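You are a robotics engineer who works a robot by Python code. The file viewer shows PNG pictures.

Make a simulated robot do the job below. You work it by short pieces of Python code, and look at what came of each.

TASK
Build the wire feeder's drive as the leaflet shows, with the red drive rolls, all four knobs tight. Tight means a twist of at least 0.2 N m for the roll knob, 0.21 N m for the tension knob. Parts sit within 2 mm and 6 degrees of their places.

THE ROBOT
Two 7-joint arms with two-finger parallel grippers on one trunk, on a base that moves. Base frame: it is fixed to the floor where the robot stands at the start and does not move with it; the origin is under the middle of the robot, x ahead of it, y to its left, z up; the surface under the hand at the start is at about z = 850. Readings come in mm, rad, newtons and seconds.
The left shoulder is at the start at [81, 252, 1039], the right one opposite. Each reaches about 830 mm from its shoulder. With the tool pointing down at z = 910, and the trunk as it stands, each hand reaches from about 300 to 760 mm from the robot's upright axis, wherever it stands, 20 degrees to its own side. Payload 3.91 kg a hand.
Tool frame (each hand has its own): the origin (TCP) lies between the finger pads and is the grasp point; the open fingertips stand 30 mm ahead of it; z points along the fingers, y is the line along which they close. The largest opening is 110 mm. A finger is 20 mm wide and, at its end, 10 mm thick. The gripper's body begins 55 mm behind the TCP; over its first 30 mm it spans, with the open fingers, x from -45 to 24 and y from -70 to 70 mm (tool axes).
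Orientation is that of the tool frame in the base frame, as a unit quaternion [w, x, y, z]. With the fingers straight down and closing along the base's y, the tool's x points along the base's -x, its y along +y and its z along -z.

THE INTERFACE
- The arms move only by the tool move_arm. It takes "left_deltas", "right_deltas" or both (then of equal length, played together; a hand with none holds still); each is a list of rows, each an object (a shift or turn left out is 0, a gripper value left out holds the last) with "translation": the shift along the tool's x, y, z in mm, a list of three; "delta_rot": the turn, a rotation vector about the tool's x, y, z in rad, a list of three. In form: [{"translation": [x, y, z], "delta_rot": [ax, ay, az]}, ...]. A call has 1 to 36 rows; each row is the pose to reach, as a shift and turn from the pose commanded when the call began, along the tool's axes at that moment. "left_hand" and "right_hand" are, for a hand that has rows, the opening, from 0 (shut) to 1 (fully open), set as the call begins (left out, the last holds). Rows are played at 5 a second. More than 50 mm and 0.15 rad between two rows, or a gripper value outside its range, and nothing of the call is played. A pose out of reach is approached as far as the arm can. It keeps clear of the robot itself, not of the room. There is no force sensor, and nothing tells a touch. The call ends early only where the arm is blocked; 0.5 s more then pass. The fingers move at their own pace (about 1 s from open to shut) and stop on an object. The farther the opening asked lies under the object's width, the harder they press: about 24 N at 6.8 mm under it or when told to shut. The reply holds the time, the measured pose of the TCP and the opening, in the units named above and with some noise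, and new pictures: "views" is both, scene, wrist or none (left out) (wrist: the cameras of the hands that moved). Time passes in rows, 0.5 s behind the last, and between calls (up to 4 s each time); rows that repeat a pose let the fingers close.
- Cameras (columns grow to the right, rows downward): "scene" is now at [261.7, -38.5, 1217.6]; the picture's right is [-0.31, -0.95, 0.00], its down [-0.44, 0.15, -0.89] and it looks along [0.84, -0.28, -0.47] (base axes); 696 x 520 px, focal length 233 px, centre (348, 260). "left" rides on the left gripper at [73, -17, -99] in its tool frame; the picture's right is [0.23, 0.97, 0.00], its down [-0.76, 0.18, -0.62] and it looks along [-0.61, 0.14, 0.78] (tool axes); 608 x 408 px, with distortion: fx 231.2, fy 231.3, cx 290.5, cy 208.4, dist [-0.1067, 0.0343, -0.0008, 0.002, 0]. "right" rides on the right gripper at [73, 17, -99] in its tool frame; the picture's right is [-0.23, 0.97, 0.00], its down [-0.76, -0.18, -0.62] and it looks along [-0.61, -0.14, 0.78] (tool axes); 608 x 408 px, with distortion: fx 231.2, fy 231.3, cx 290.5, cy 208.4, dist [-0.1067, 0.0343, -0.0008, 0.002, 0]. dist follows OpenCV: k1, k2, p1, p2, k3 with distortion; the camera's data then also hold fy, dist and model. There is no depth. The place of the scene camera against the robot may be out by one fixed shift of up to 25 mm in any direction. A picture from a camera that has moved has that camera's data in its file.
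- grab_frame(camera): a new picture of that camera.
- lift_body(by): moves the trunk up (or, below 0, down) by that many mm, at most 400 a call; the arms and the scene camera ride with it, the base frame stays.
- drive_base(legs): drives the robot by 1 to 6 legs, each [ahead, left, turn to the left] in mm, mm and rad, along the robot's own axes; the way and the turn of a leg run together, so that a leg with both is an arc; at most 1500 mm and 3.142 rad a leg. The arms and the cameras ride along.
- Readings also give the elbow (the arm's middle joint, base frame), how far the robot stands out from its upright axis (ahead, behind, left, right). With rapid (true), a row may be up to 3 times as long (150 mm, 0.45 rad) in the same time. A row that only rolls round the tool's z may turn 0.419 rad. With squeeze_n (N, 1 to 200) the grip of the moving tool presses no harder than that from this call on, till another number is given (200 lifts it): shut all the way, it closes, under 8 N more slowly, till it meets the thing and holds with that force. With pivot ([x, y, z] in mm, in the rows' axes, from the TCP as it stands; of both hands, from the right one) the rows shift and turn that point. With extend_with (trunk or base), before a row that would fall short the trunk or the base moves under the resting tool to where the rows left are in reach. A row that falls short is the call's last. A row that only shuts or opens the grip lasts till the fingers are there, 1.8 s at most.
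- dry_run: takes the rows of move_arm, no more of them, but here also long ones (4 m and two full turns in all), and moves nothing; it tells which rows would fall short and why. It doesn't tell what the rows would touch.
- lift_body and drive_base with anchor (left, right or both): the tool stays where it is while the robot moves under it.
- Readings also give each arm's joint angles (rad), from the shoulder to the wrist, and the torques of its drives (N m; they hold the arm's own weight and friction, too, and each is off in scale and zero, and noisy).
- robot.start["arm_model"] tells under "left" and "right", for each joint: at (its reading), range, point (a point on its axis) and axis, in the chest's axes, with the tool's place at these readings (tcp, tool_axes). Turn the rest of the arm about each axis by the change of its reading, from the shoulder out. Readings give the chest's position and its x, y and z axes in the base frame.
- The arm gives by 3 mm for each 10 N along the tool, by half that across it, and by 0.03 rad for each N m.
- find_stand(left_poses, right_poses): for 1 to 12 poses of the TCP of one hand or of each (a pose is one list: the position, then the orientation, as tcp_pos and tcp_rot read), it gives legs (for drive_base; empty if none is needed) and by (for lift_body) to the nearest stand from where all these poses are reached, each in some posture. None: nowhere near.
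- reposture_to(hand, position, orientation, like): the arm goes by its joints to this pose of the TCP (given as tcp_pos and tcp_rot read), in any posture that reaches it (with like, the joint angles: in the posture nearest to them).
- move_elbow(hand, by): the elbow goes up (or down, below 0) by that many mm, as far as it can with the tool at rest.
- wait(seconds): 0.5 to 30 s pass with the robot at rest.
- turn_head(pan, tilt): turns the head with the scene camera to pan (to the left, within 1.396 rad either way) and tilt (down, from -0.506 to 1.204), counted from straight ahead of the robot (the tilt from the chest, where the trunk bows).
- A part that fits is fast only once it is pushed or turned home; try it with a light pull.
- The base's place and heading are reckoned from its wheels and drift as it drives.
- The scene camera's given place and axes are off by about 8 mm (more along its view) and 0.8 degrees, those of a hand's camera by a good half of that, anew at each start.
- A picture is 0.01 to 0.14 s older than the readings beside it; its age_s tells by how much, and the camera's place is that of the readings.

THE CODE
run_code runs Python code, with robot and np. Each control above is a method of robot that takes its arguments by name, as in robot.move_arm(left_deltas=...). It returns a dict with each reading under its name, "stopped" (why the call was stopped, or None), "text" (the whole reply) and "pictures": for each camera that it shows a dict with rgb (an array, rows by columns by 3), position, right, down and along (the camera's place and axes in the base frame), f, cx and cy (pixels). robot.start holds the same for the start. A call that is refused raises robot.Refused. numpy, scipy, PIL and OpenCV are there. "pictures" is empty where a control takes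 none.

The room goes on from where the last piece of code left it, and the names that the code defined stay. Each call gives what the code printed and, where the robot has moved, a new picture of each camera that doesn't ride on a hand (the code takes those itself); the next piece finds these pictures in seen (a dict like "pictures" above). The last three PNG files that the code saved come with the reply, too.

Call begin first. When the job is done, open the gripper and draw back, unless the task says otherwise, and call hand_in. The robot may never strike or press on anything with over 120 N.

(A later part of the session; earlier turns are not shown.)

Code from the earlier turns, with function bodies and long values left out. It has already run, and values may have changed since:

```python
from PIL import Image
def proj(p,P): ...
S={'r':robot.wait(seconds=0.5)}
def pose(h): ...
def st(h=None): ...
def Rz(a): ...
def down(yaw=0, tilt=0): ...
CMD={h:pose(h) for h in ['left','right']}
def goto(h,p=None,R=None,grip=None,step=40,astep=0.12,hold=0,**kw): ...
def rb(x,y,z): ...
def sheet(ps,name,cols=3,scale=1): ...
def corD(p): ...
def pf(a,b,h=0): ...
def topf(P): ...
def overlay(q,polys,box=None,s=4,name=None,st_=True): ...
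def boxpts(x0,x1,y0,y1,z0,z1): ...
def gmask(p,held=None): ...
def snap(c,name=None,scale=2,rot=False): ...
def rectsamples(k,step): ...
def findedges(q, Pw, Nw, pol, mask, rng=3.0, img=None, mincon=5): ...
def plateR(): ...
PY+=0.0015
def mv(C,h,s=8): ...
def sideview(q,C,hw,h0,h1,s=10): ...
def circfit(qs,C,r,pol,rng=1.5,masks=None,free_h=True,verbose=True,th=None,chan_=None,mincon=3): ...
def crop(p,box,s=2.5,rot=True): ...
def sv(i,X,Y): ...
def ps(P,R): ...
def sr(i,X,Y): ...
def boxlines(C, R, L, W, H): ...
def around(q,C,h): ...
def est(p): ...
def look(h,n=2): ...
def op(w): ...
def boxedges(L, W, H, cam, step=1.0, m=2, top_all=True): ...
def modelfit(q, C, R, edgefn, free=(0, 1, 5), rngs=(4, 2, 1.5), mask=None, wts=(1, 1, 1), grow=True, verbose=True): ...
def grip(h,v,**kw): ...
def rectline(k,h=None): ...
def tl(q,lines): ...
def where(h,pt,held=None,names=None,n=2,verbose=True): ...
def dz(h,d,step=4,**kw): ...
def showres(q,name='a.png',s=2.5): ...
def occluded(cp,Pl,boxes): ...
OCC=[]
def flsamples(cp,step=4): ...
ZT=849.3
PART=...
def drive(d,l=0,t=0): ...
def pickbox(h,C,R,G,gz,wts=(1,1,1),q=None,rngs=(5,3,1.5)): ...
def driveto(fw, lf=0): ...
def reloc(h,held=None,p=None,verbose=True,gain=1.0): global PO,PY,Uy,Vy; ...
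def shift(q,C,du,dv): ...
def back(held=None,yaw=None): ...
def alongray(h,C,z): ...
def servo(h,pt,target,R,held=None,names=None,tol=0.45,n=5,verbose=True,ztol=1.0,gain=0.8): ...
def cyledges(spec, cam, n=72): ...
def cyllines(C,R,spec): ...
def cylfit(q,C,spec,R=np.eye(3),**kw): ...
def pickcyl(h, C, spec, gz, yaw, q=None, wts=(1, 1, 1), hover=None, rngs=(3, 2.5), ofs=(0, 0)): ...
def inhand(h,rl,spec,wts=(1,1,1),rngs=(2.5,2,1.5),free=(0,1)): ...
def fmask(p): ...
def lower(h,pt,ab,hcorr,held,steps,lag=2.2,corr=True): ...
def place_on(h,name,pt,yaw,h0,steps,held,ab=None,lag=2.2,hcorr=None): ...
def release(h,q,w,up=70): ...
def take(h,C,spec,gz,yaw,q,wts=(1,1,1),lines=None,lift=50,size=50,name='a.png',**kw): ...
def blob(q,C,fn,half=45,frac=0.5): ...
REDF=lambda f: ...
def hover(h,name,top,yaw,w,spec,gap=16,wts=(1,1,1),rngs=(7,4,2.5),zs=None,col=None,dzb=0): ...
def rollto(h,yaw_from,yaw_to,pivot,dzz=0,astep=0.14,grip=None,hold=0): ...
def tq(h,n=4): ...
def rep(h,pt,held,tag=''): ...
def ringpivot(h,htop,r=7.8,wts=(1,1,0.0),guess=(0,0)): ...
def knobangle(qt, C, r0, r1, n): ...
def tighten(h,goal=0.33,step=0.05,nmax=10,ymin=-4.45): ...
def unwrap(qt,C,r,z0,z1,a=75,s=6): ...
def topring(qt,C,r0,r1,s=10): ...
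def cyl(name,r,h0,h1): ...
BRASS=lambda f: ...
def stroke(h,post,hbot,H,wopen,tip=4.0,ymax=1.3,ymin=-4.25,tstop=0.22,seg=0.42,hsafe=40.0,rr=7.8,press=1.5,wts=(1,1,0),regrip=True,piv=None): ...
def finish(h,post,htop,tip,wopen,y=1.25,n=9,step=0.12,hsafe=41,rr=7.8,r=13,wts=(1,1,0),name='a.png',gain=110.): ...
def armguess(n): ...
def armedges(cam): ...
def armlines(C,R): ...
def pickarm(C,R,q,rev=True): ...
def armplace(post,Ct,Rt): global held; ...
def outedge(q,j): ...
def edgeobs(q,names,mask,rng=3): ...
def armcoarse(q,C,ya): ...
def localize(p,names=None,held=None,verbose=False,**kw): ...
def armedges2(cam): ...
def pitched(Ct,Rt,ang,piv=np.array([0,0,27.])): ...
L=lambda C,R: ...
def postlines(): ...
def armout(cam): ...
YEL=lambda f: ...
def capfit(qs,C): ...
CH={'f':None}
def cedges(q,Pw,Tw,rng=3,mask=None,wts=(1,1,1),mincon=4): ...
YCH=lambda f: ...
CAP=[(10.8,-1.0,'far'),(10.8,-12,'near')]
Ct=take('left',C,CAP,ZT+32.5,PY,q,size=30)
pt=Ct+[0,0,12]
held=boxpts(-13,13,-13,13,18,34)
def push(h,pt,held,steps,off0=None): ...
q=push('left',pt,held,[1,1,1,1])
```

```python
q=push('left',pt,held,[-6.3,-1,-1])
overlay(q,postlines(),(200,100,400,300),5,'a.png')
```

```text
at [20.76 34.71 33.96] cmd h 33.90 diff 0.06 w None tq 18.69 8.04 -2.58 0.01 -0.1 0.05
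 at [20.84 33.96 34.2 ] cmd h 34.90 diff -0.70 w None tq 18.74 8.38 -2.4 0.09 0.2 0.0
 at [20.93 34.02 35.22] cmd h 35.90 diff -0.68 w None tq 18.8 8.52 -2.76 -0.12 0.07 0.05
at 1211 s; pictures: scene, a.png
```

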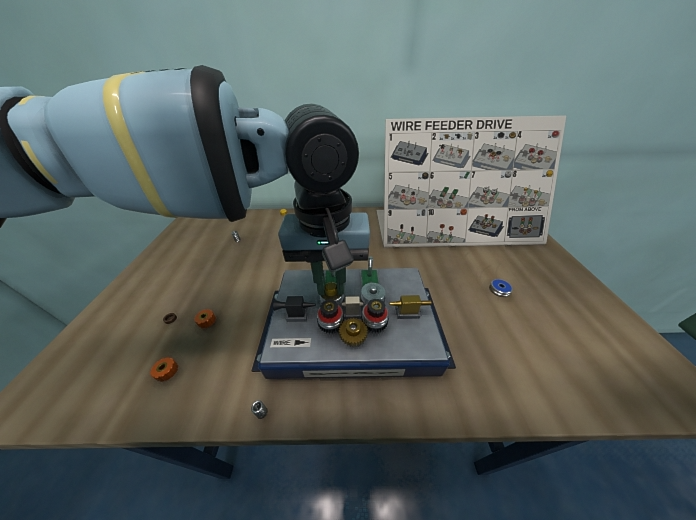

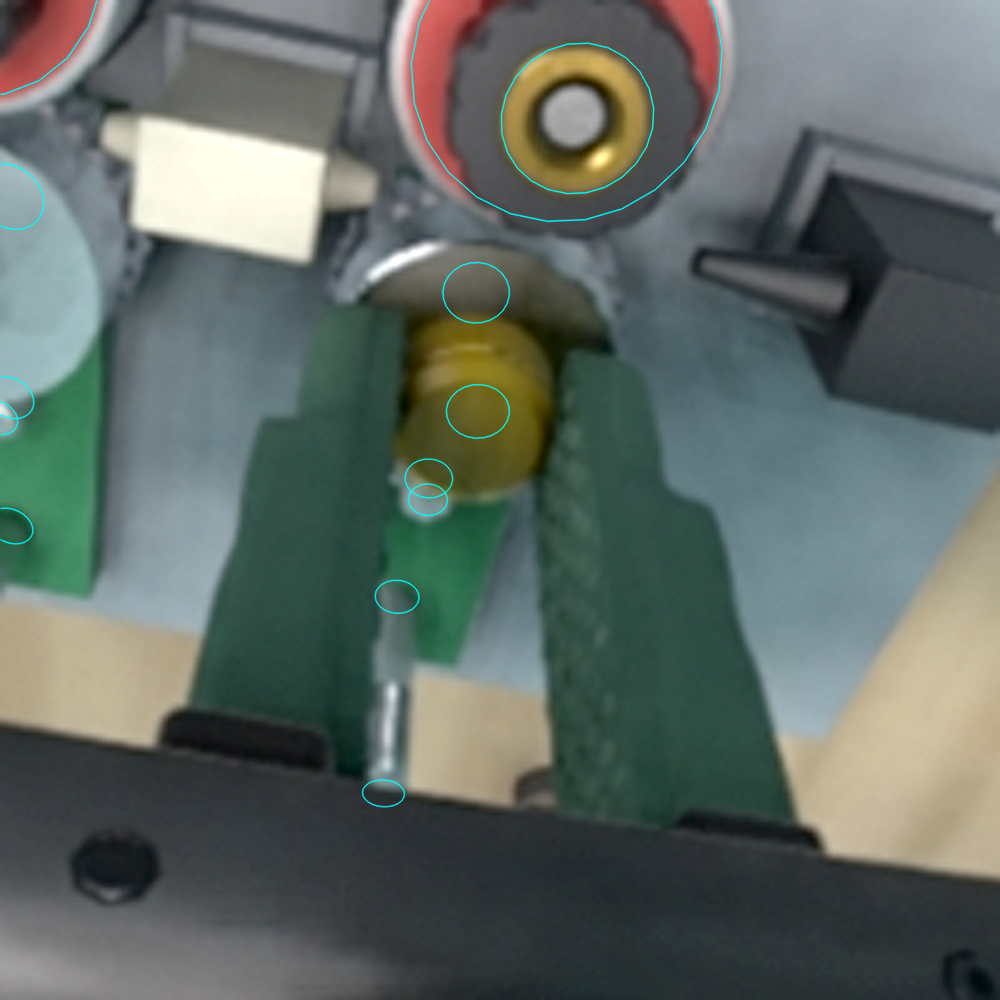

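```python
q=push('left',pt,held,[1.5,1.5,1.5,1.5])
q['lag']=q['a'][2]-q['c'][2]
release('left',q,32,up=50)
q=where('left',pt,None)
def circ(a,b,h,r,n=40):
    t=np.linspace(0,2*np.pi,n);return np.array([pf(a+r*np.cos(x),b+r*np.sin(x),h) for x in t])
L=[circ(20.15,34.6,45.9,10.5),circ(20.15,34.6,33.5,19),circ(20.25,-35.05,33.5,19),circ(20.25,-35.05,42.5,5)]
overlay(q,L,(150,80,400,300),4,'a.png')
```

```text
at [20.71 34.12 34.23] cmd h 34.40 diff -0.17 w None tq 18.43 8.37 -2.11 0.32 -0.15 0.02
 at [20.69 34.19 33.99] cmd h 32.90 diff 1.09 w None tq 16.64 6.8 -1.81 0.58 -0.2 0.01
 at [20.76 34.21 33.93] cmd h 31.40 diff 2.53 w None tq 16.03 6.06 -1.86 0.18 -0.03 0.01
 at [20.75 34.2  33.91] cmd h 29.90 diff 4.01 w None tq 14.14 4.88 -0.88 0.55 -0.07 0.08
 vis [18.66 34.67 84.19] read [18.25 36.17 83.66] cmd [18.39 36.11 83.41] w 31.8 tq [17.27, 0.62, 7.65, -2.93, -0.07, -0.07, 0.02]
at 1219 s; pictures: scene, a.png
```

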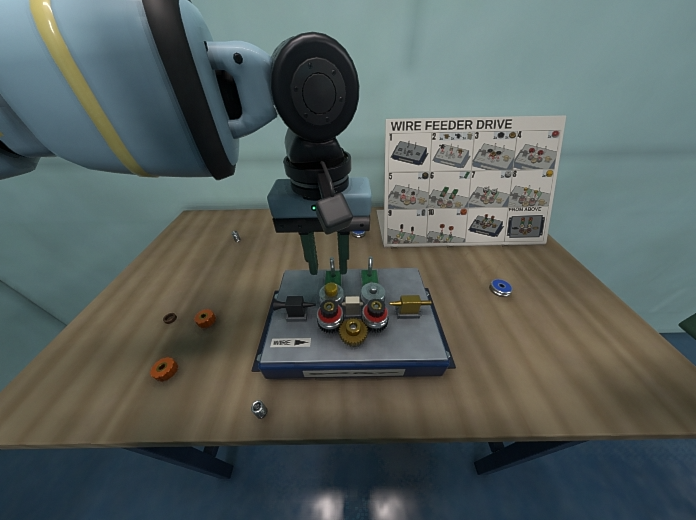

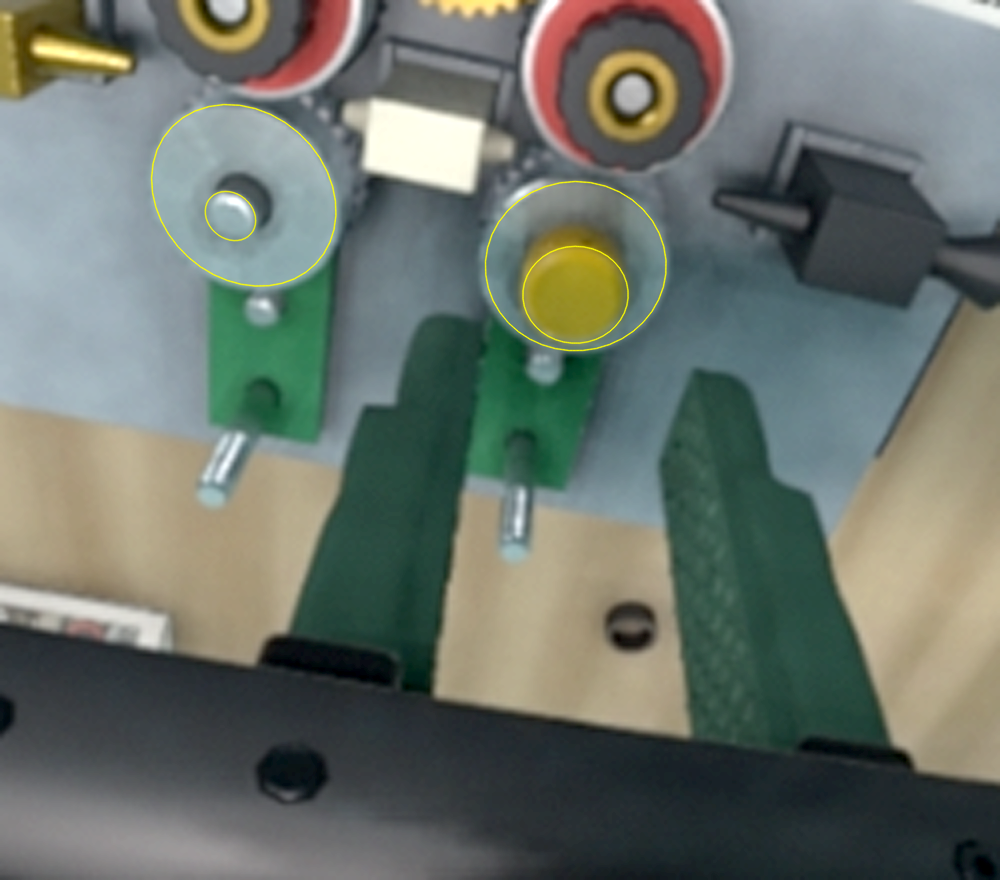

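```python
OCC.append(([9,24,33],[31,46,46]))
goto('left',rb(470,230,1040),down(PY),verbose=False)
driveto(225)
CH['f']=YCH
q,C=hover('left','cap2',12,PY,40,CAP,col=YEL,dzb=5.5)
overlay(q,cyllines(C,np.eye(3),CAP),around(q,C,70),6,'a.png');st()
```

```text
base [110.5, -337.9, -0.163] None []
blob shift [-8.07  1.51  0.  ] r 12.0
fit [ 804.93 -226.04  861.3 ] yaw 0.000 mad 0.06 n 73 bias -0.92
shift from map [-8.3   1.47  0.  ]
left [808.6, -229.5, 911.4] [0.019, 0.075, 0.997, -0.003] w 39.8 q [2.293, 0.424, -1.806, 1.016, 1.766, -1.477, 0.583] elb [553.6, -47.3, 1111.5]
right [409.8, -719.6, 1072.7] [-0.001, 0.075, 0.997, 0.003] w 59.8 q [2.543, 1.232, -1.354, 2.176, 2.066, -1.97, 1.045] elb [218.1, -921.2, 1127.7]
t 1226.6 base [110.9, -338.0, -0.163] stopped None
at 1227 s; pictures: scene, a.png
```

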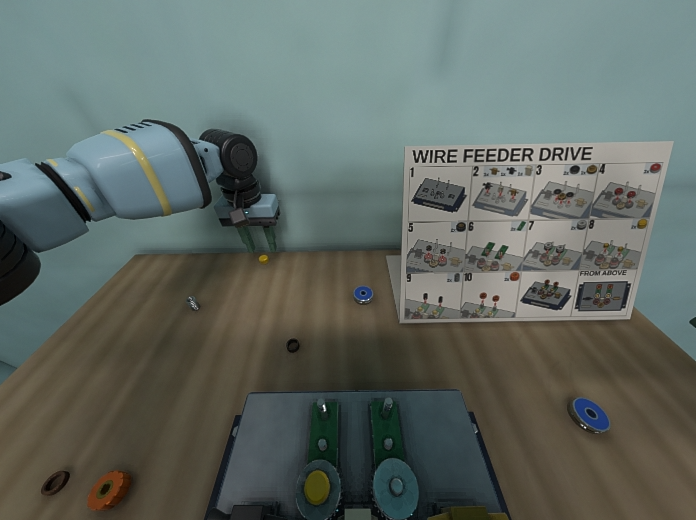

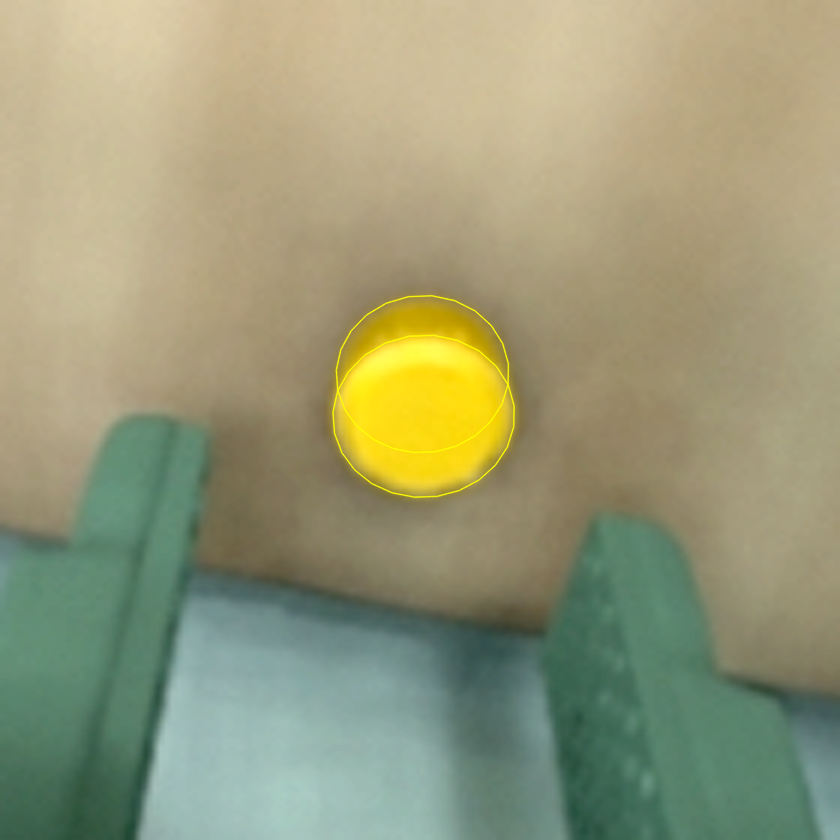

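```python
goto('left',CMD['left'][0]+Rz(PY)@np.array([-30,0,12.]),step=10);print(S['r']['left_joint torques'])
goto('left',CMD['left'][0]+Rz(PY)@np.array([-30,0,40.]),step=20);print(S['r']['left_joint torques'])
q=look('left');Image.fromarray(np.asarray(q['rgb']).astype(np.uint8)).resize((1216,816)).save('a.png');print(q['T'][0],topf(C))
```

```text
left at [ 781.5 -224.7  918.2] err [-2.07 -1.69 -1.1 ] aerr 0.004 w 39.8 t 1228.5
[20.9, 0.03, 6.45, -1.66, -0.08, -0.06, 0.09]
left at [ 753.  -218.3  959.3] err [-0.91  0.22  0.  ] aerr 0.006 w 39.8 t 1229.6
[19.09, -1.51, 7.18, -2.15, 0.08, -0.1, 0.01]
[ 753.02 -218.91  957.85] [419.41 209.01 -43.  ]
at 1230 s; pictures: scene, a.png
```

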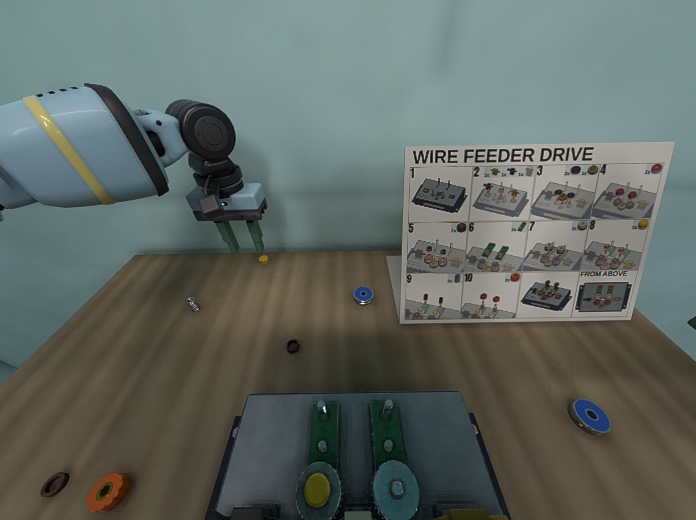

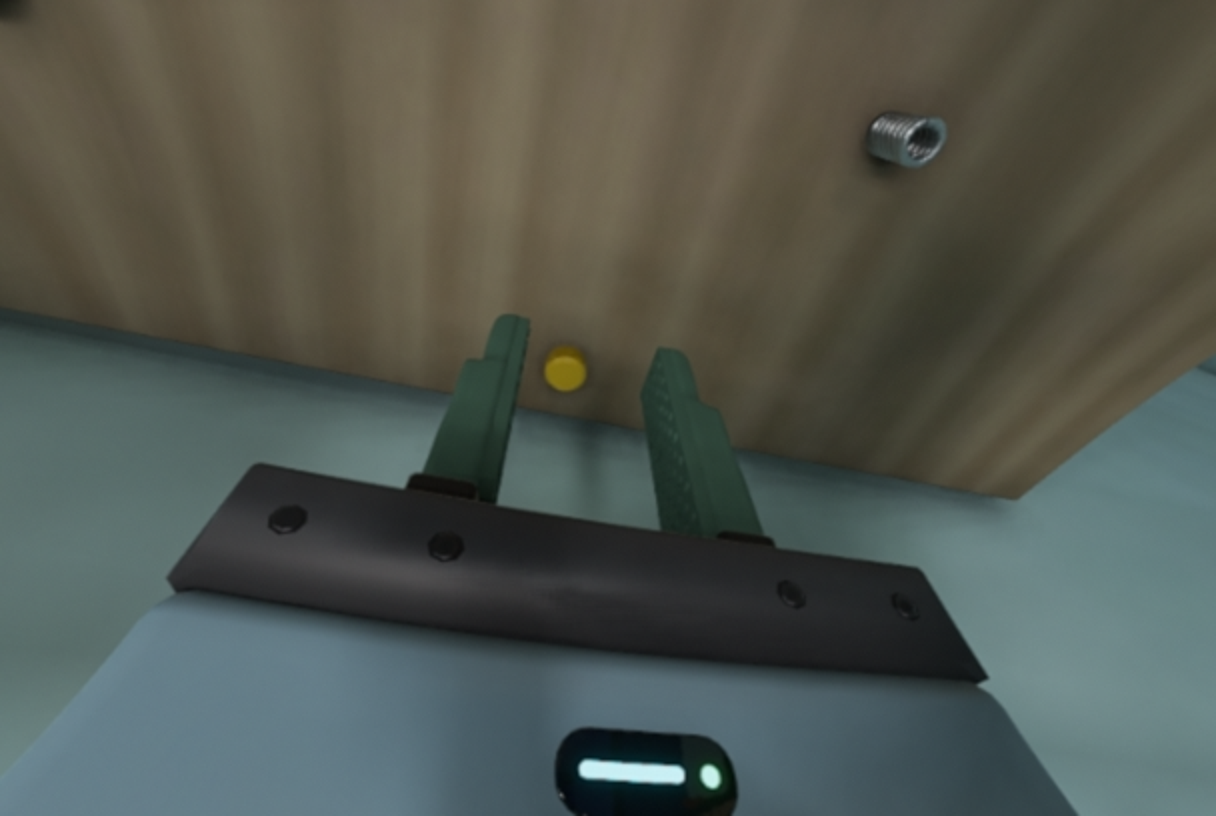

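```python
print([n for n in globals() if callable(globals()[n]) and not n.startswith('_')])
print(down(PY,0.2)[:,2])
def bp(q,u,v,z):
    from scipy.optimize import least_squares as ls
    s=ls(lambda x:proj(q,np.array([[x[0],x[1],z]]))[0]-[u,v],q['T'][0][:2]);return np.r_[s.x,z]
for u,v in [(100,328),(300,368),(440,392),(580,417),(800,462),(1018,498)]:
    print(topf(bp(q,u/2,v/2,ZT)))
print(topf(bp(q,565/2,373/2,ZT+12)),topf(bp(q,922/2,140/2,ZT+26)))
```

```text
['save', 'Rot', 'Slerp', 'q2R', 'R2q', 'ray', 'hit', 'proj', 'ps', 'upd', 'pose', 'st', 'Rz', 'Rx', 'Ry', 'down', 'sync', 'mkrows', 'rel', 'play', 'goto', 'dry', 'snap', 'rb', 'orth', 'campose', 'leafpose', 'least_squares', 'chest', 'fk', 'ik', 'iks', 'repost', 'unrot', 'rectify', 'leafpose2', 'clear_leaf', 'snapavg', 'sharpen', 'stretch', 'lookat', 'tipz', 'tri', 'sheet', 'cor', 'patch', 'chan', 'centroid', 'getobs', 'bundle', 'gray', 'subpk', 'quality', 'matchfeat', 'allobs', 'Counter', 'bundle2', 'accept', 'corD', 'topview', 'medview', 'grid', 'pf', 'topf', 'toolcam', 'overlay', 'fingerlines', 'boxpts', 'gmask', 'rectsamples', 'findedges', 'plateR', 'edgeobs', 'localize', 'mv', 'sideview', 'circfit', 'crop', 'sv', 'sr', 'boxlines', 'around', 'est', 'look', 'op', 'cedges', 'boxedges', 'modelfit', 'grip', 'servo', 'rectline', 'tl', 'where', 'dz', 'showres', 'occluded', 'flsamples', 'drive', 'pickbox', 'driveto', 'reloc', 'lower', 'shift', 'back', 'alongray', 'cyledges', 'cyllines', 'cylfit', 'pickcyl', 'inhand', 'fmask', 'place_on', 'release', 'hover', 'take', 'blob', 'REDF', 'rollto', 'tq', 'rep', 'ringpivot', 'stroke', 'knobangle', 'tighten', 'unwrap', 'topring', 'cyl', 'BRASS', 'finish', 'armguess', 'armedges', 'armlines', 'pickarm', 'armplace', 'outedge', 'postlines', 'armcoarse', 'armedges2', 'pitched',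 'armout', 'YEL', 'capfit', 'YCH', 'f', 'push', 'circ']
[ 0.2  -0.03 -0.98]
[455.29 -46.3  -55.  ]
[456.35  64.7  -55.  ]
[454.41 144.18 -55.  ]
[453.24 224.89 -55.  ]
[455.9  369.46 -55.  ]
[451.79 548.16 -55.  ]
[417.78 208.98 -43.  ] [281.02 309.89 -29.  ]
at 1230 s; pictures: none, as the robot has not moved
```

```python
Rt_=down(PY,0.2);G=np.array([0,0,28.])
C2=pf(418.5,209,0);C2[2]=ZT+12
def tcpfor(C,dzz): 
    P=C-[0,0,6]-Rt_@G;return P+[0,0,dzz]
goto('left',tcpfor(C2,45)-Rz(PY)@np.array([30,0,0.]),Rt_,step=20);print(S['r']['left_joint torques'])
goto('left',tcpfor(C2,25)-Rz(PY)@np.array([8,0,0.]),Rt_,step=8);print(S['r']['left_joint torques'])
q=look('left');C2=cylfit(q,blob(q,C2-[0,0,5.5],YEL)+[0,0,5.5],CAP,mask=gmask(q),rngs=(3,2));print(topf(C2))
off=CMD['left'][0]-q['T'][0]
goto('left',tcpfor(C2,12)+off*[1,1,0],Rt_,step=6);print(S['r']['left_joint torques'])
q=look('left');C2=cylfit(q,C2,CAP,mask=gmask(q),rngs=(3,2));print(topf(C2),'in tool',q['T'][1].T@(C2-[0,0,6]-q['T'][0]))
overlay(q,cyllines(C2,np.eye(3),CAP),around(q,C2,70),6,'a.png')
```

```text
left at [ 767.6 -220.2  926.3] err [-1.27  0.38 -1.44] aerr 0.004 w 39.8 t 1230.9
[18.53, -0.51, 7.61, -1.62, -0.27, 0.09, 0.07]
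left at [ 789.7 -225.2  906.8] err [-0.92 -1.32 -0.94] aerr 0.007 w 39.8 t 1232.1
[19.7, -0.77, 7.48, -1.5, -0.17, 0.03, 0.06]
blob shift [-0.38 -0.11  0.  ] r 12.8
fit [ 803.82 -226.    861.3 ] yaw 0.000 mad 0.09 n 73 bias -0.89
[418.31 208.88 -43.  ]
left at [ 798.5 -224.8  894.3] err [-1.13 -0.33 -0.44] aerr 0.006 w 39.8 t 1233.6
[20.39, -0.14, 7.27, -1.18, -0.23, 0.14, 0.13]
fit [ 804.11 -225.49  861.3 ] yaw 0.000 mad 0.13 n 73 bias -0.93
[418.52 209.43 -43.  ] in tool [ 2.32  0.5  38.95]
at 1234 s; pictures: scene, a.png
```

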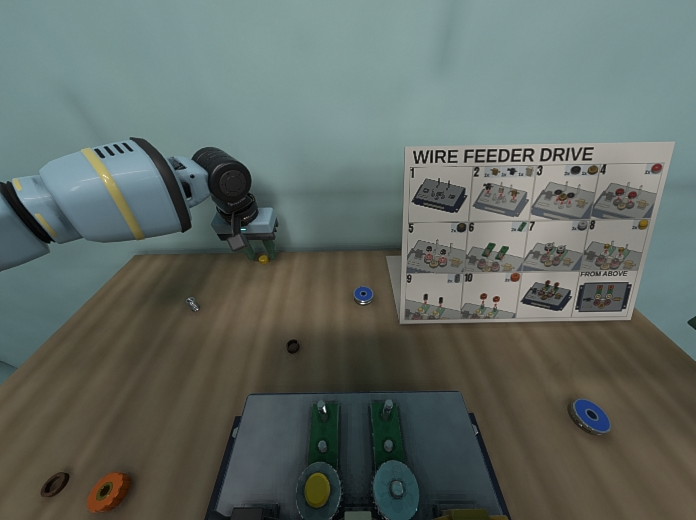

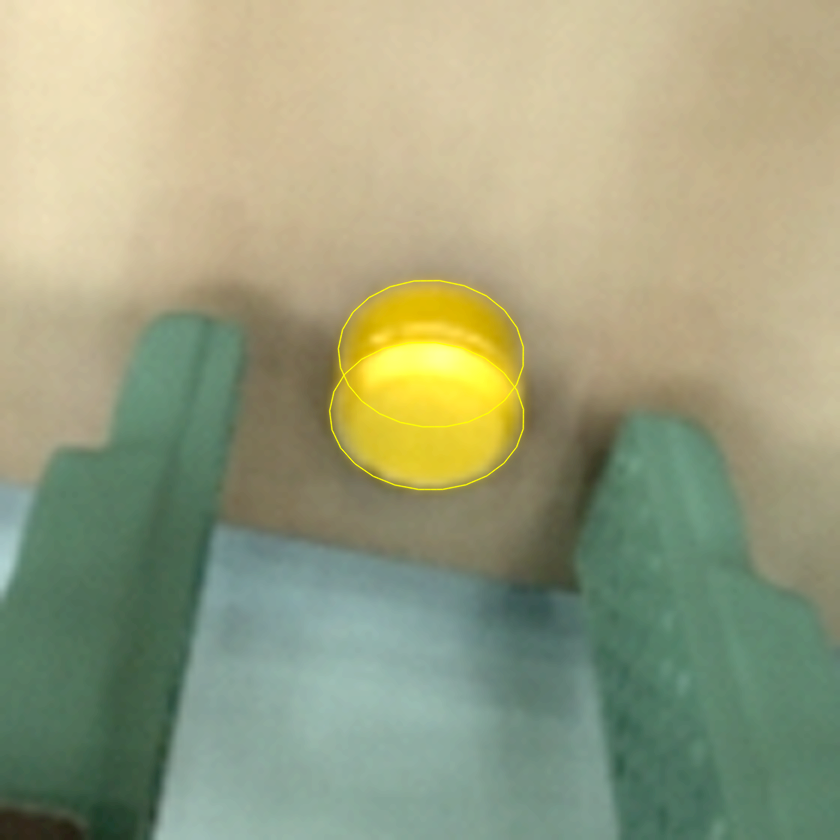

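```python
off=CMD['left'][0]-q['T'][0]
goto('left',tcpfor(C2,0.3)+off*[1,1,0.6],Rt_,step=6);print(S['r']['left_joint torques'])
q=look('left');C2=cylfit(q,C2,CAP,mask=gmask(q),rngs=(3,2));rl=q['T'][1].T@(C2-[0,0,6]-q['T'][0]);print('in tool',rl)
if np.abs(rl[:2]).max()<2 and abs(S['r']['left_joint torques'][5])<0.5:
    zg=CMD['left'][0][2]
    grip('left',0)
    goto('left',CMD['left'][0]+Rz(PY)@np.array([-5,0,20.]),step=10)
    goto('left',CMD['left'][0]+Rz(PY)@np.array([-95,-10,0.]),step=30)
    k=look('left');overlay(k,[],around(k,k['T'][0]+k['T'][1]@G,70),6,'a.png')
```

```text
left at [ 799.5 -224.3  883.2] err [ 0.05 -0.21 -0.31] aerr 0.006 w 39.8 t 1234.7
[20.45, -0.54, 7.7, -1.06, -0.22, 0.13, 0.13]
fit [ 805.05 -226.08  861.3 ] yaw 0.000 mad 0.12 n 67 bias -0.83
in tool [-0.02 -0.57 29.24]
left at [ 799.5 -224.5  883.7] err [ 0.05 -0.41  0.19] aerr 0.006 w 19.9 t 1236.0
left at [ 793.6 -222.7  903.3] err [-0.9   0.64 -0.21] aerr 0.006 w 19.9 t 1237.1
left at [ 698.9 -219.8  903.1] err [-0.18 -0.8  -0.41] aerr 0.006 w 19.9 t 1238.3
at 1239 s; pictures: scene, a.png
```

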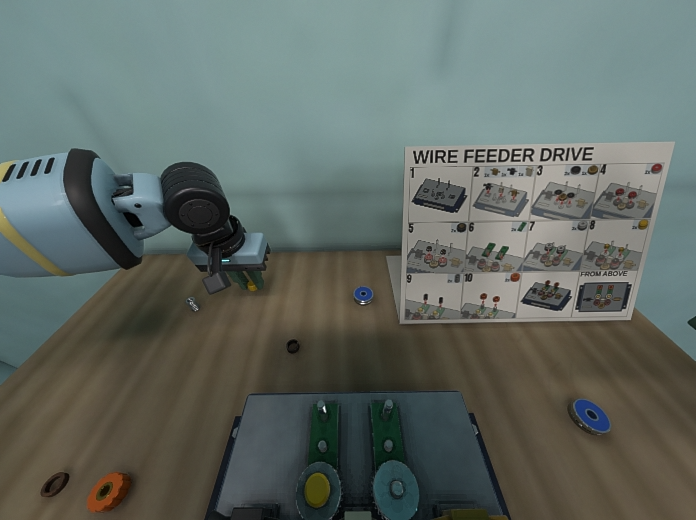

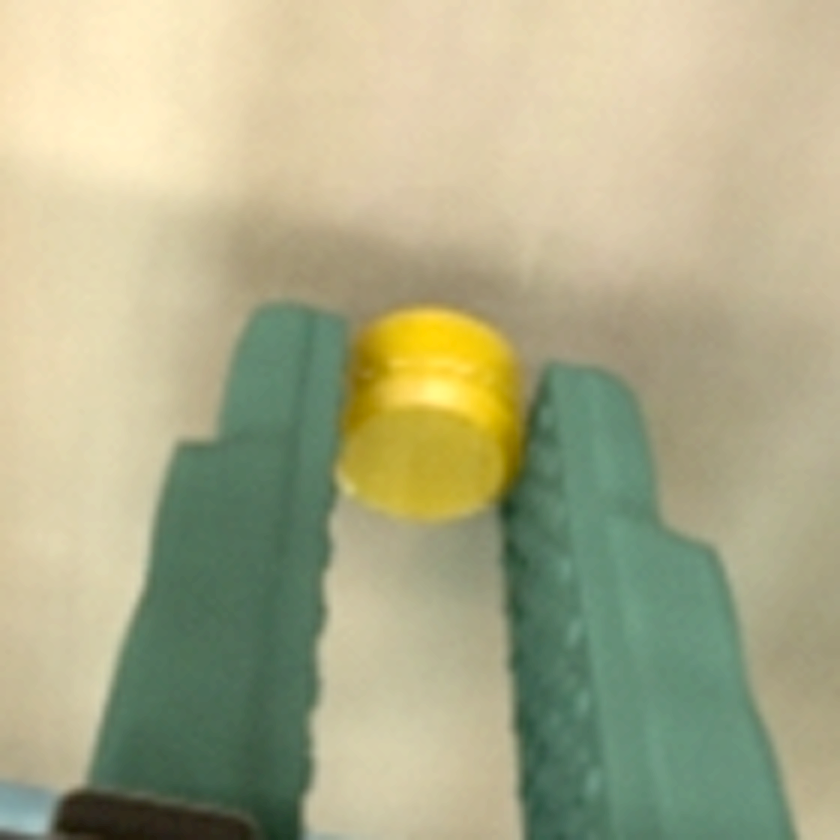

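```python
dz('left',-17,step=8);dz('left',-3.3,step=2);print(S['r']['left_joint torques'],pose('left')[0]-CMD['left'][0])
k=look('left');Cn=k['T'][0]+k['T'][1]@np.array([0,0,29.2]);print(Cn[2]-ZT)
grip('left',op(40));dz('left',30,step=15)
PART['cap2']=tuple(topf(Cn)[:2]);print(PART['cap2'])
q,C=hover('left','cap2',12,PY,40,CAP,col=YEL,dzb=5.5,zs=920)
print(S['r']['left_joint torques'])
if q['shift']<4:
    Ct=take('left',C,CAP,ZT+32.5,PY,q);print(Ct)
```

```text
[15.89, -0.15, 7.14, -0.23, -0.14, -0.11, 0.1] [ 0.02 -1.9  -0.21]
5.090003628412433
left at [ 698.3 -219.1  882.9] err [-0.78 -0.1  -0.31] aerr 0.006 w 40.0 t 1241.7
(np.float64(320.08287712022866), np.float64(198.29146714223901))
blob shift [-0.32  0.86  0.  ] r 12.2
fit [ 704.4  -220.89  861.3 ] yaw 0.000 mad 0.08 n 73 bias -0.81
shift from map [-0.72  0.87  0.  ]
[17.8, -0.18, 7.75, -1.61, 0.04, -0.08, 0.08]
fit [ 704.64 -220.9   861.3 ] yaw 0.000 mad 0.10 n 73 bias -1.00
in tool [ 0.58  0.12 20.85] tip z over table 2.8
left at [ 705.8 -219.9  881.3] err [ 0.49  0.78 -0.3 ] aerr 0.003 w 20.1 t 1246.7
fit [ 0.07  0.13 20.85] yaw 3.142 mad 0.10 n 38 bias -0.82
[ 0.07  0.13 20.85]
at 1248 s; pictures: scene, a.png
```

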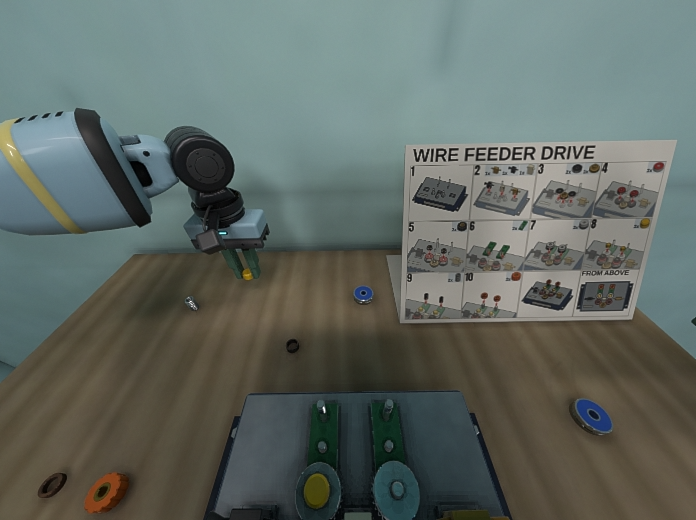

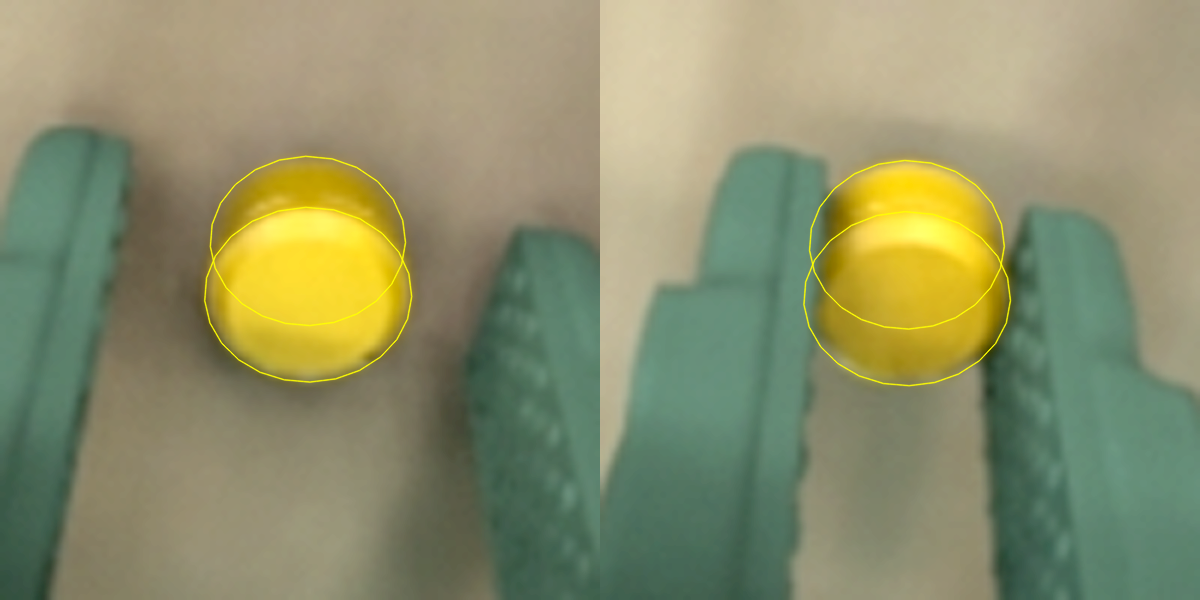

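```python
CH['f']=None
pt=Ct+[0,0,12]
dz('left',80);back(held)
goto('left',pf(-20,0,115),down(PY-1.2),verbose=False);q=reloc('left',held,gain=0.5)
goto('left',pf(-10,-35,125),down(PY),verbose=False)
q=place_on('left','axR',pt,PY,47,[2,2,2,2,2,2,1.5,1.5,1,1,1],held,hcorr=43)
overlay(q,postlines(),(200,100,400,300),5,'a.png')
```

```text
base [-108.3, -305.0, -0.165] None []
reloc shift [-0.41 -1.36  0.17] rot [ 0.02 -0.02 -0.16] n 228 / 241 mad 0.09
reloc shift [ 1.08 -0.88 -0.42] rot [0.08 0.18 0.08] n 159 / 162 mad 0.08
 servo e [-1.08  0.02 -2.36] rot [-0.02 -0.1   0.07] n 128 / 161 vis-read [ 0.78  0.13 -0.08]
 servo e [-0.42 -0.15  0.29] rot [ 0.03 -0.11  0.06] n 130 / 163 vis-read [ 1.42 -0.48 -0.22]
 at [ 20.76 -34.99  45.29] lag 0.6 tq 17.45 7.31 -0.03 0.0 0.04
 at [ 20.67 -34.98  42.98] lag 0.3 tq 17.79 7.25 -0.05 -0.07 0.06
 at [ 20.64 -35.12  41.08] lag 0.4 tq 18.22 7.42 -0.02 -0.11 0.04
 at [ 20.72 -34.88  38.89] lag 0.2 tq 17.83 7.27 -0.01 -0.08 0.06
 at [ 20.65 -34.98  37.1 ] lag 0.4 tq 18.0 7.26 0.02 -0.08 0.05
 at [ 20.67 -34.83  34.82] lag 0.1 tq 18.0 7.24 0.01 -0.07 0.06
 at [ 20.72 -34.72  33.79] lag 0.6 tq 17.77 7.23 -0.07 -0.07 0.05
 at [ 21.03 -34.43  33.25] lag 1.6 tq 16.41 6.49 0.14 0.08 0.04
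 at [ 21.03 -34.44  33.26] lag 2.6 tq 16.17 5.96 -0.01 0.08 0.09
at 1278 s; pictures: scene, a.png
```

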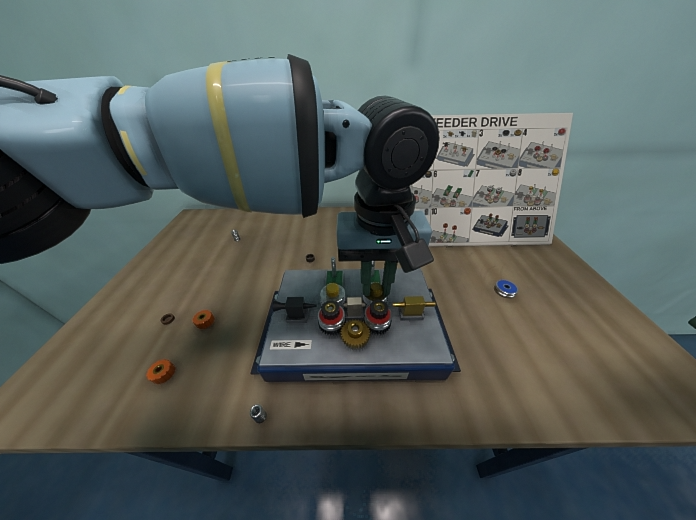

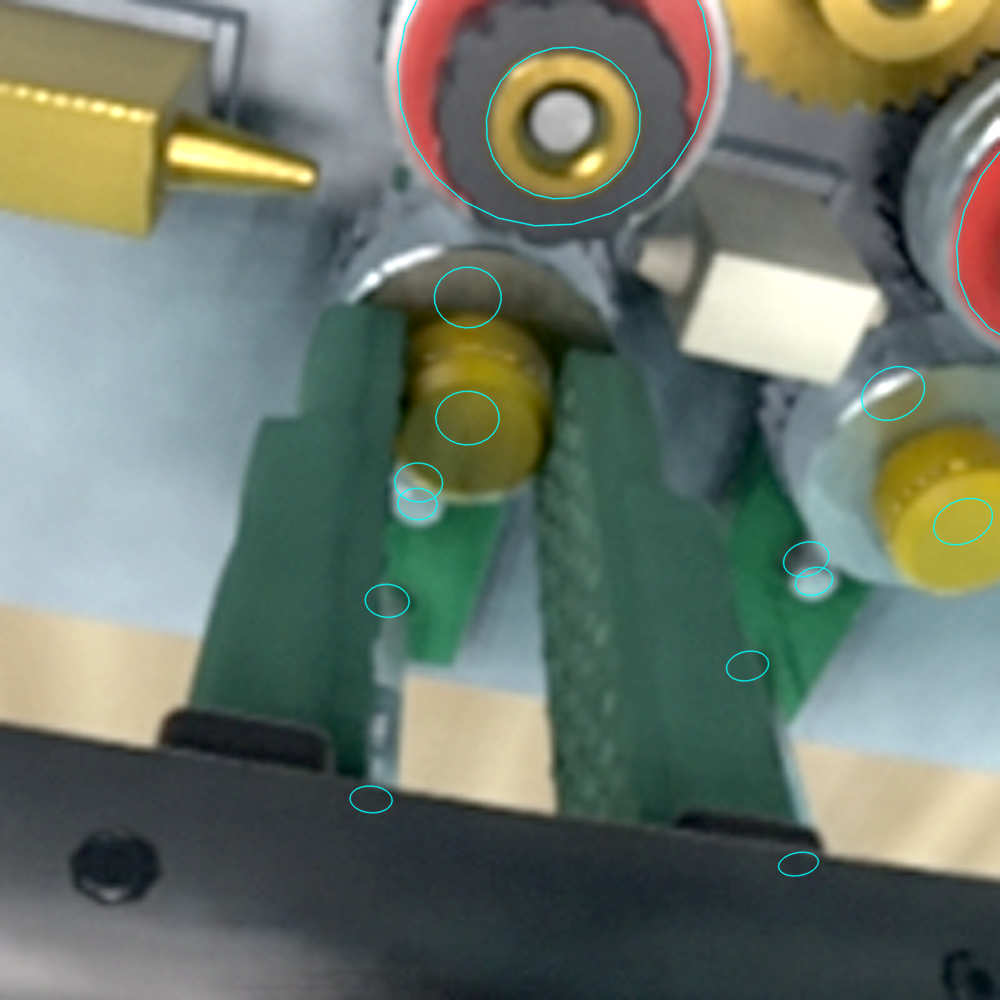

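```python
q=push('left',pt,held,[1,1,1,1.3]);i1=overlay(q,[],(230,120,350,260),5)
q=push('left',pt,held,[-6.5,-1,-1]);i2=overlay(q,[],(230,120,350,260),5)
q=push('left',pt,held,[1.5,1.5,1.5,1.5,1]);i3=overlay(q,[],(230,120,350,260),5)
sheet([i1,i2,i3],'a.png',3)
```

```text
at [ 21.02 -34.44  33.26] cmd h 30.64 diff 2.61 w None tq 15.46 5.33 -1.74 -0.04 0.05 0.08
 at [ 21.03 -34.45  33.21] cmd h 29.64 diff 3.57 w None tq 14.52 4.78 -1.81 0.03 0.09 0.06
 at [ 21.02 -34.46  33.23] cmd h 28.64 diff 4.59 w None tq 12.71 3.74 -1.29 0.01 -0.01 0.14
 at [ 20.99 -34.58  33.3 ] cmd h 27.34 diff 5.96 w None tq 11.95 3.0 -0.51 0.49 -0.11 0.05
 at [ 20.98 -34.53  33.31] cmd h 33.84 diff -0.53 w None tq 16.97 6.83 -1.49 0.48 -0.34 0.07
 at [ 21.06 -35.45  33.41] cmd h 34.84 diff -1.43 w None tq 18.17 7.92 -3.36 0.09 -0.13 -0.02
 at [ 20.98 -35.3   34.18] cmd h 35.84 diff -1.66 w None tq 19.04 8.66 -2.48 0.47 -0.17 0.09
 at [ 21.05 -34.47  33.31] cmd h 34.34 diff -1.03 w None tq 18.35 7.92 -2.53 0.02 -0.19 0.09
 at [ 21.08 -34.44  33.24] cmd h 32.84 diff 0.40 w None tq 17.03 6.25 -2.66 -0.02 -0.08 0.06
 at [ 21.08 -34.45  33.24] cmd h 31.34 diff 1.89 w None tq 15.97 5.81 -2.1 0.04 -0.08 0.03
 at [ 21.07 -34.45  33.2 ] cmd h 29.84 diff 3.35 w None tq 13.76 5.15 -1.76 0.08 0.05 0.0
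 at [ 21.   -34.5   33.26] cmd h 28.84 diff 4.41 w None tq 13.31 4.33 -1.52 0.02 0.08 0.04
at 1290 s; pictures: scene, a.png
```

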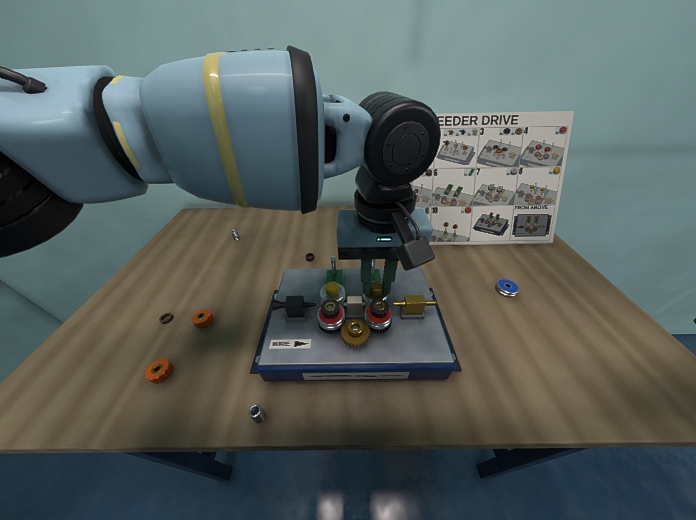

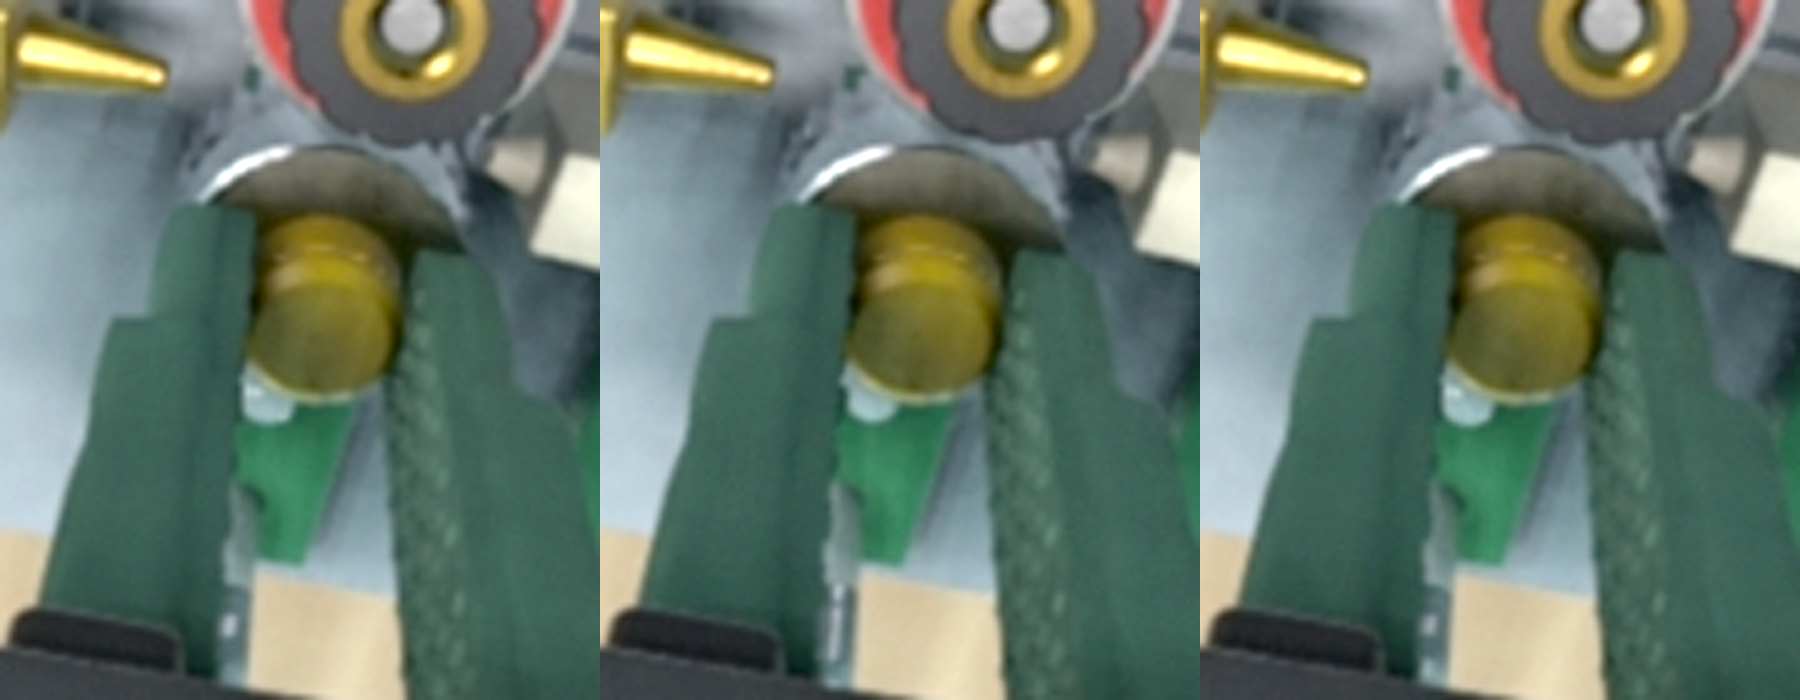

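```python
q0=q;i1=overlay(q,[],(230,120,350,260),5)
q=push('left',pt,held,[-5.5,-2,-2]);i2=overlay(q,[],(230,120,350,260),5)
A=np.asarray(q0['rgb']).astype(float);B=np.asarray(q['rgb']).astype(float)
D=np.dstack([A.mean(2),B.mean(2),B.mean(2)]).astype(np.uint8)
i3=Image.fromarray(D[120:260,230:350]).resize((600,700),Image.BICUBIC)
sheet([i1,i2,i3],'a.png',3)
```

```text
at [ 20.99 -34.57  33.34] cmd h 34.34 diff -1.00 w None tq 17.38 7.14 -2.79 -0.01 -0.08 0.06
 at [ 21.02 -34.43  33.88] cmd h 36.34 diff -2.46 w None tq 19.15 8.46 -2.66 0.46 -0.22 0.11
 at [ 20.9  -34.58  35.79] cmd h 38.34 diff -2.55 w None tq 18.98 8.51 -2.27 0.52 -0.17 0.09
at 1294 s; pictures: scene, a.png
```

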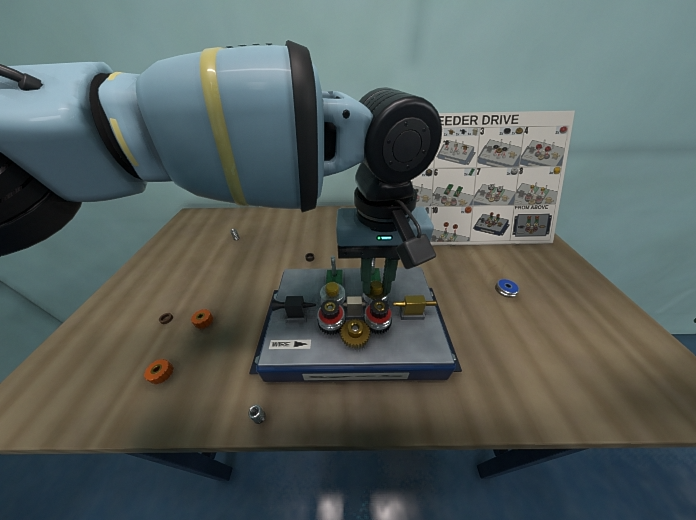

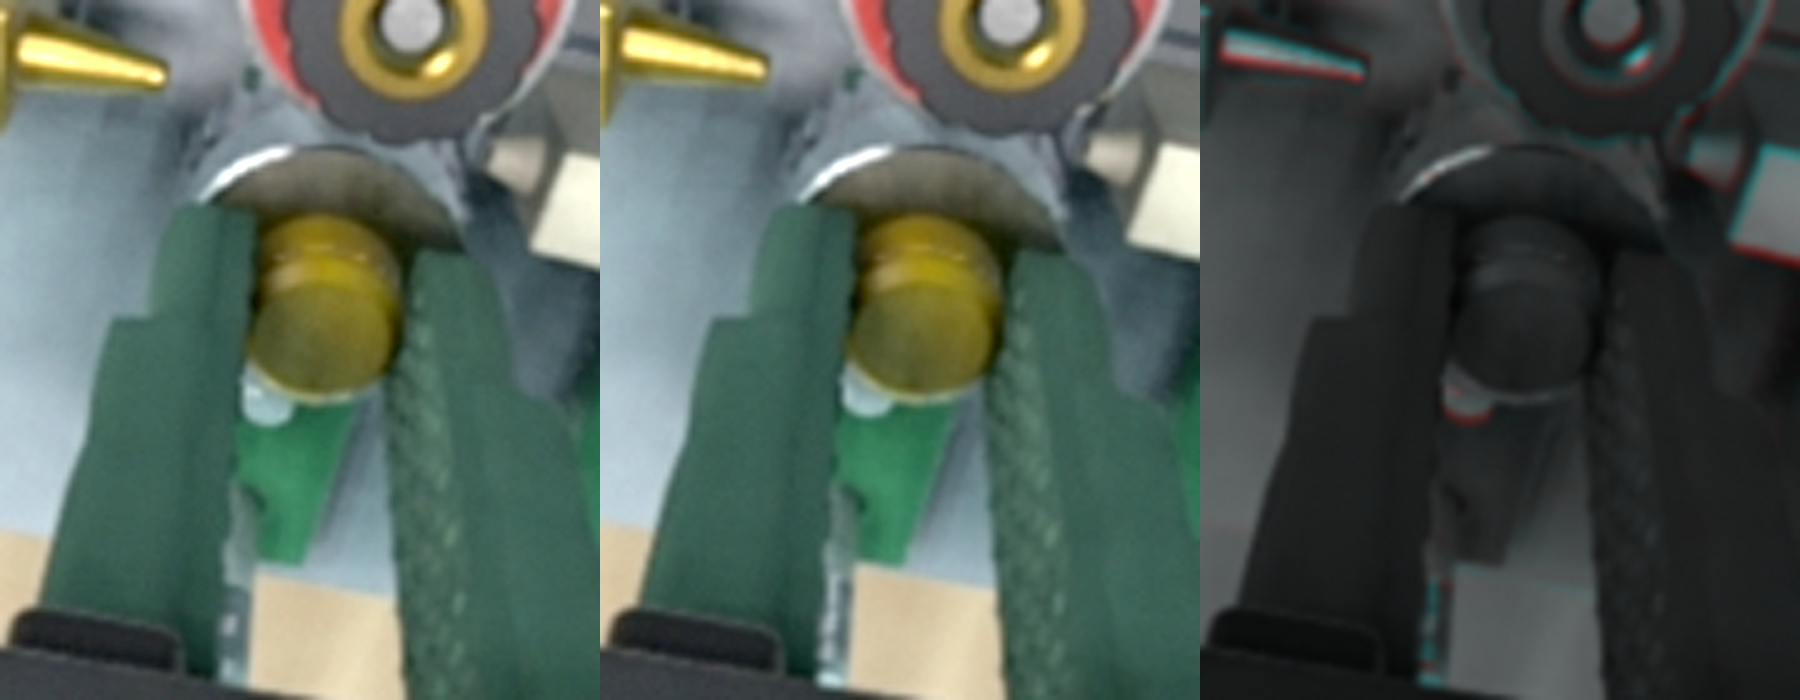

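```python
q=push('left',pt,held,[2,2,2,2,1.5])
q['lag']=q['a'][2]-q['c'][2]+0.8
release('left',q,32,up=50)
OCC.append(([9,-46,33],[31,-24,46]))
goto('left',pf(75,0,125),down(PY),grip=op(70),verbose=False)
q=where('left',pt,None)
L=[circ(20.15,34.6,45.9,10.),circ(20.15,34.6,33.5,19),circ(20.25,-35.05,33.5,19),circ(20.25,-35.05,45.9,10)]+[circ(82.2,s*35,h,4) for s in(-1,1) for h in(10,54.5)]
overlay(q,L,(170,40,400,260),5,'a.png')
```

```text
at [ 21.13 -34.54  34.56] cmd h 36.34 diff -1.78 w None tq 18.61 8.3 -2.67 0.08 -0.1 0.05
 at [ 21.1  -34.68  33.55] cmd h 34.34 diff -0.80 w None tq 17.99 7.8 -2.92 0.01 -0.06 0.04
 at [ 20.89 -34.69  33.56] cmd h 32.34 diff 1.22 w None tq 16.34 5.8 -1.9 -0.07 -0.01 0.0
 at [ 20.91 -34.62  33.42] cmd h 30.34 diff 3.08 w None tq 14.45 5.07 -1.8 0.08 0.13 0.03
 at [ 20.94 -34.62  33.26] cmd h 28.84 diff 4.42 w None tq 14.06 4.91 -1.18 0.01 0.13 0.07
 vis [77.01 -0.23 91.06] read [76.43 -0.36 91.98] cmd [74.93  0.13 92.15] w 70.0 tq [19.11, 1.91, 6.61, -3.05, 0.0, -0.1, 0.06]
at 1304 s; pictures: scene, a.png
```

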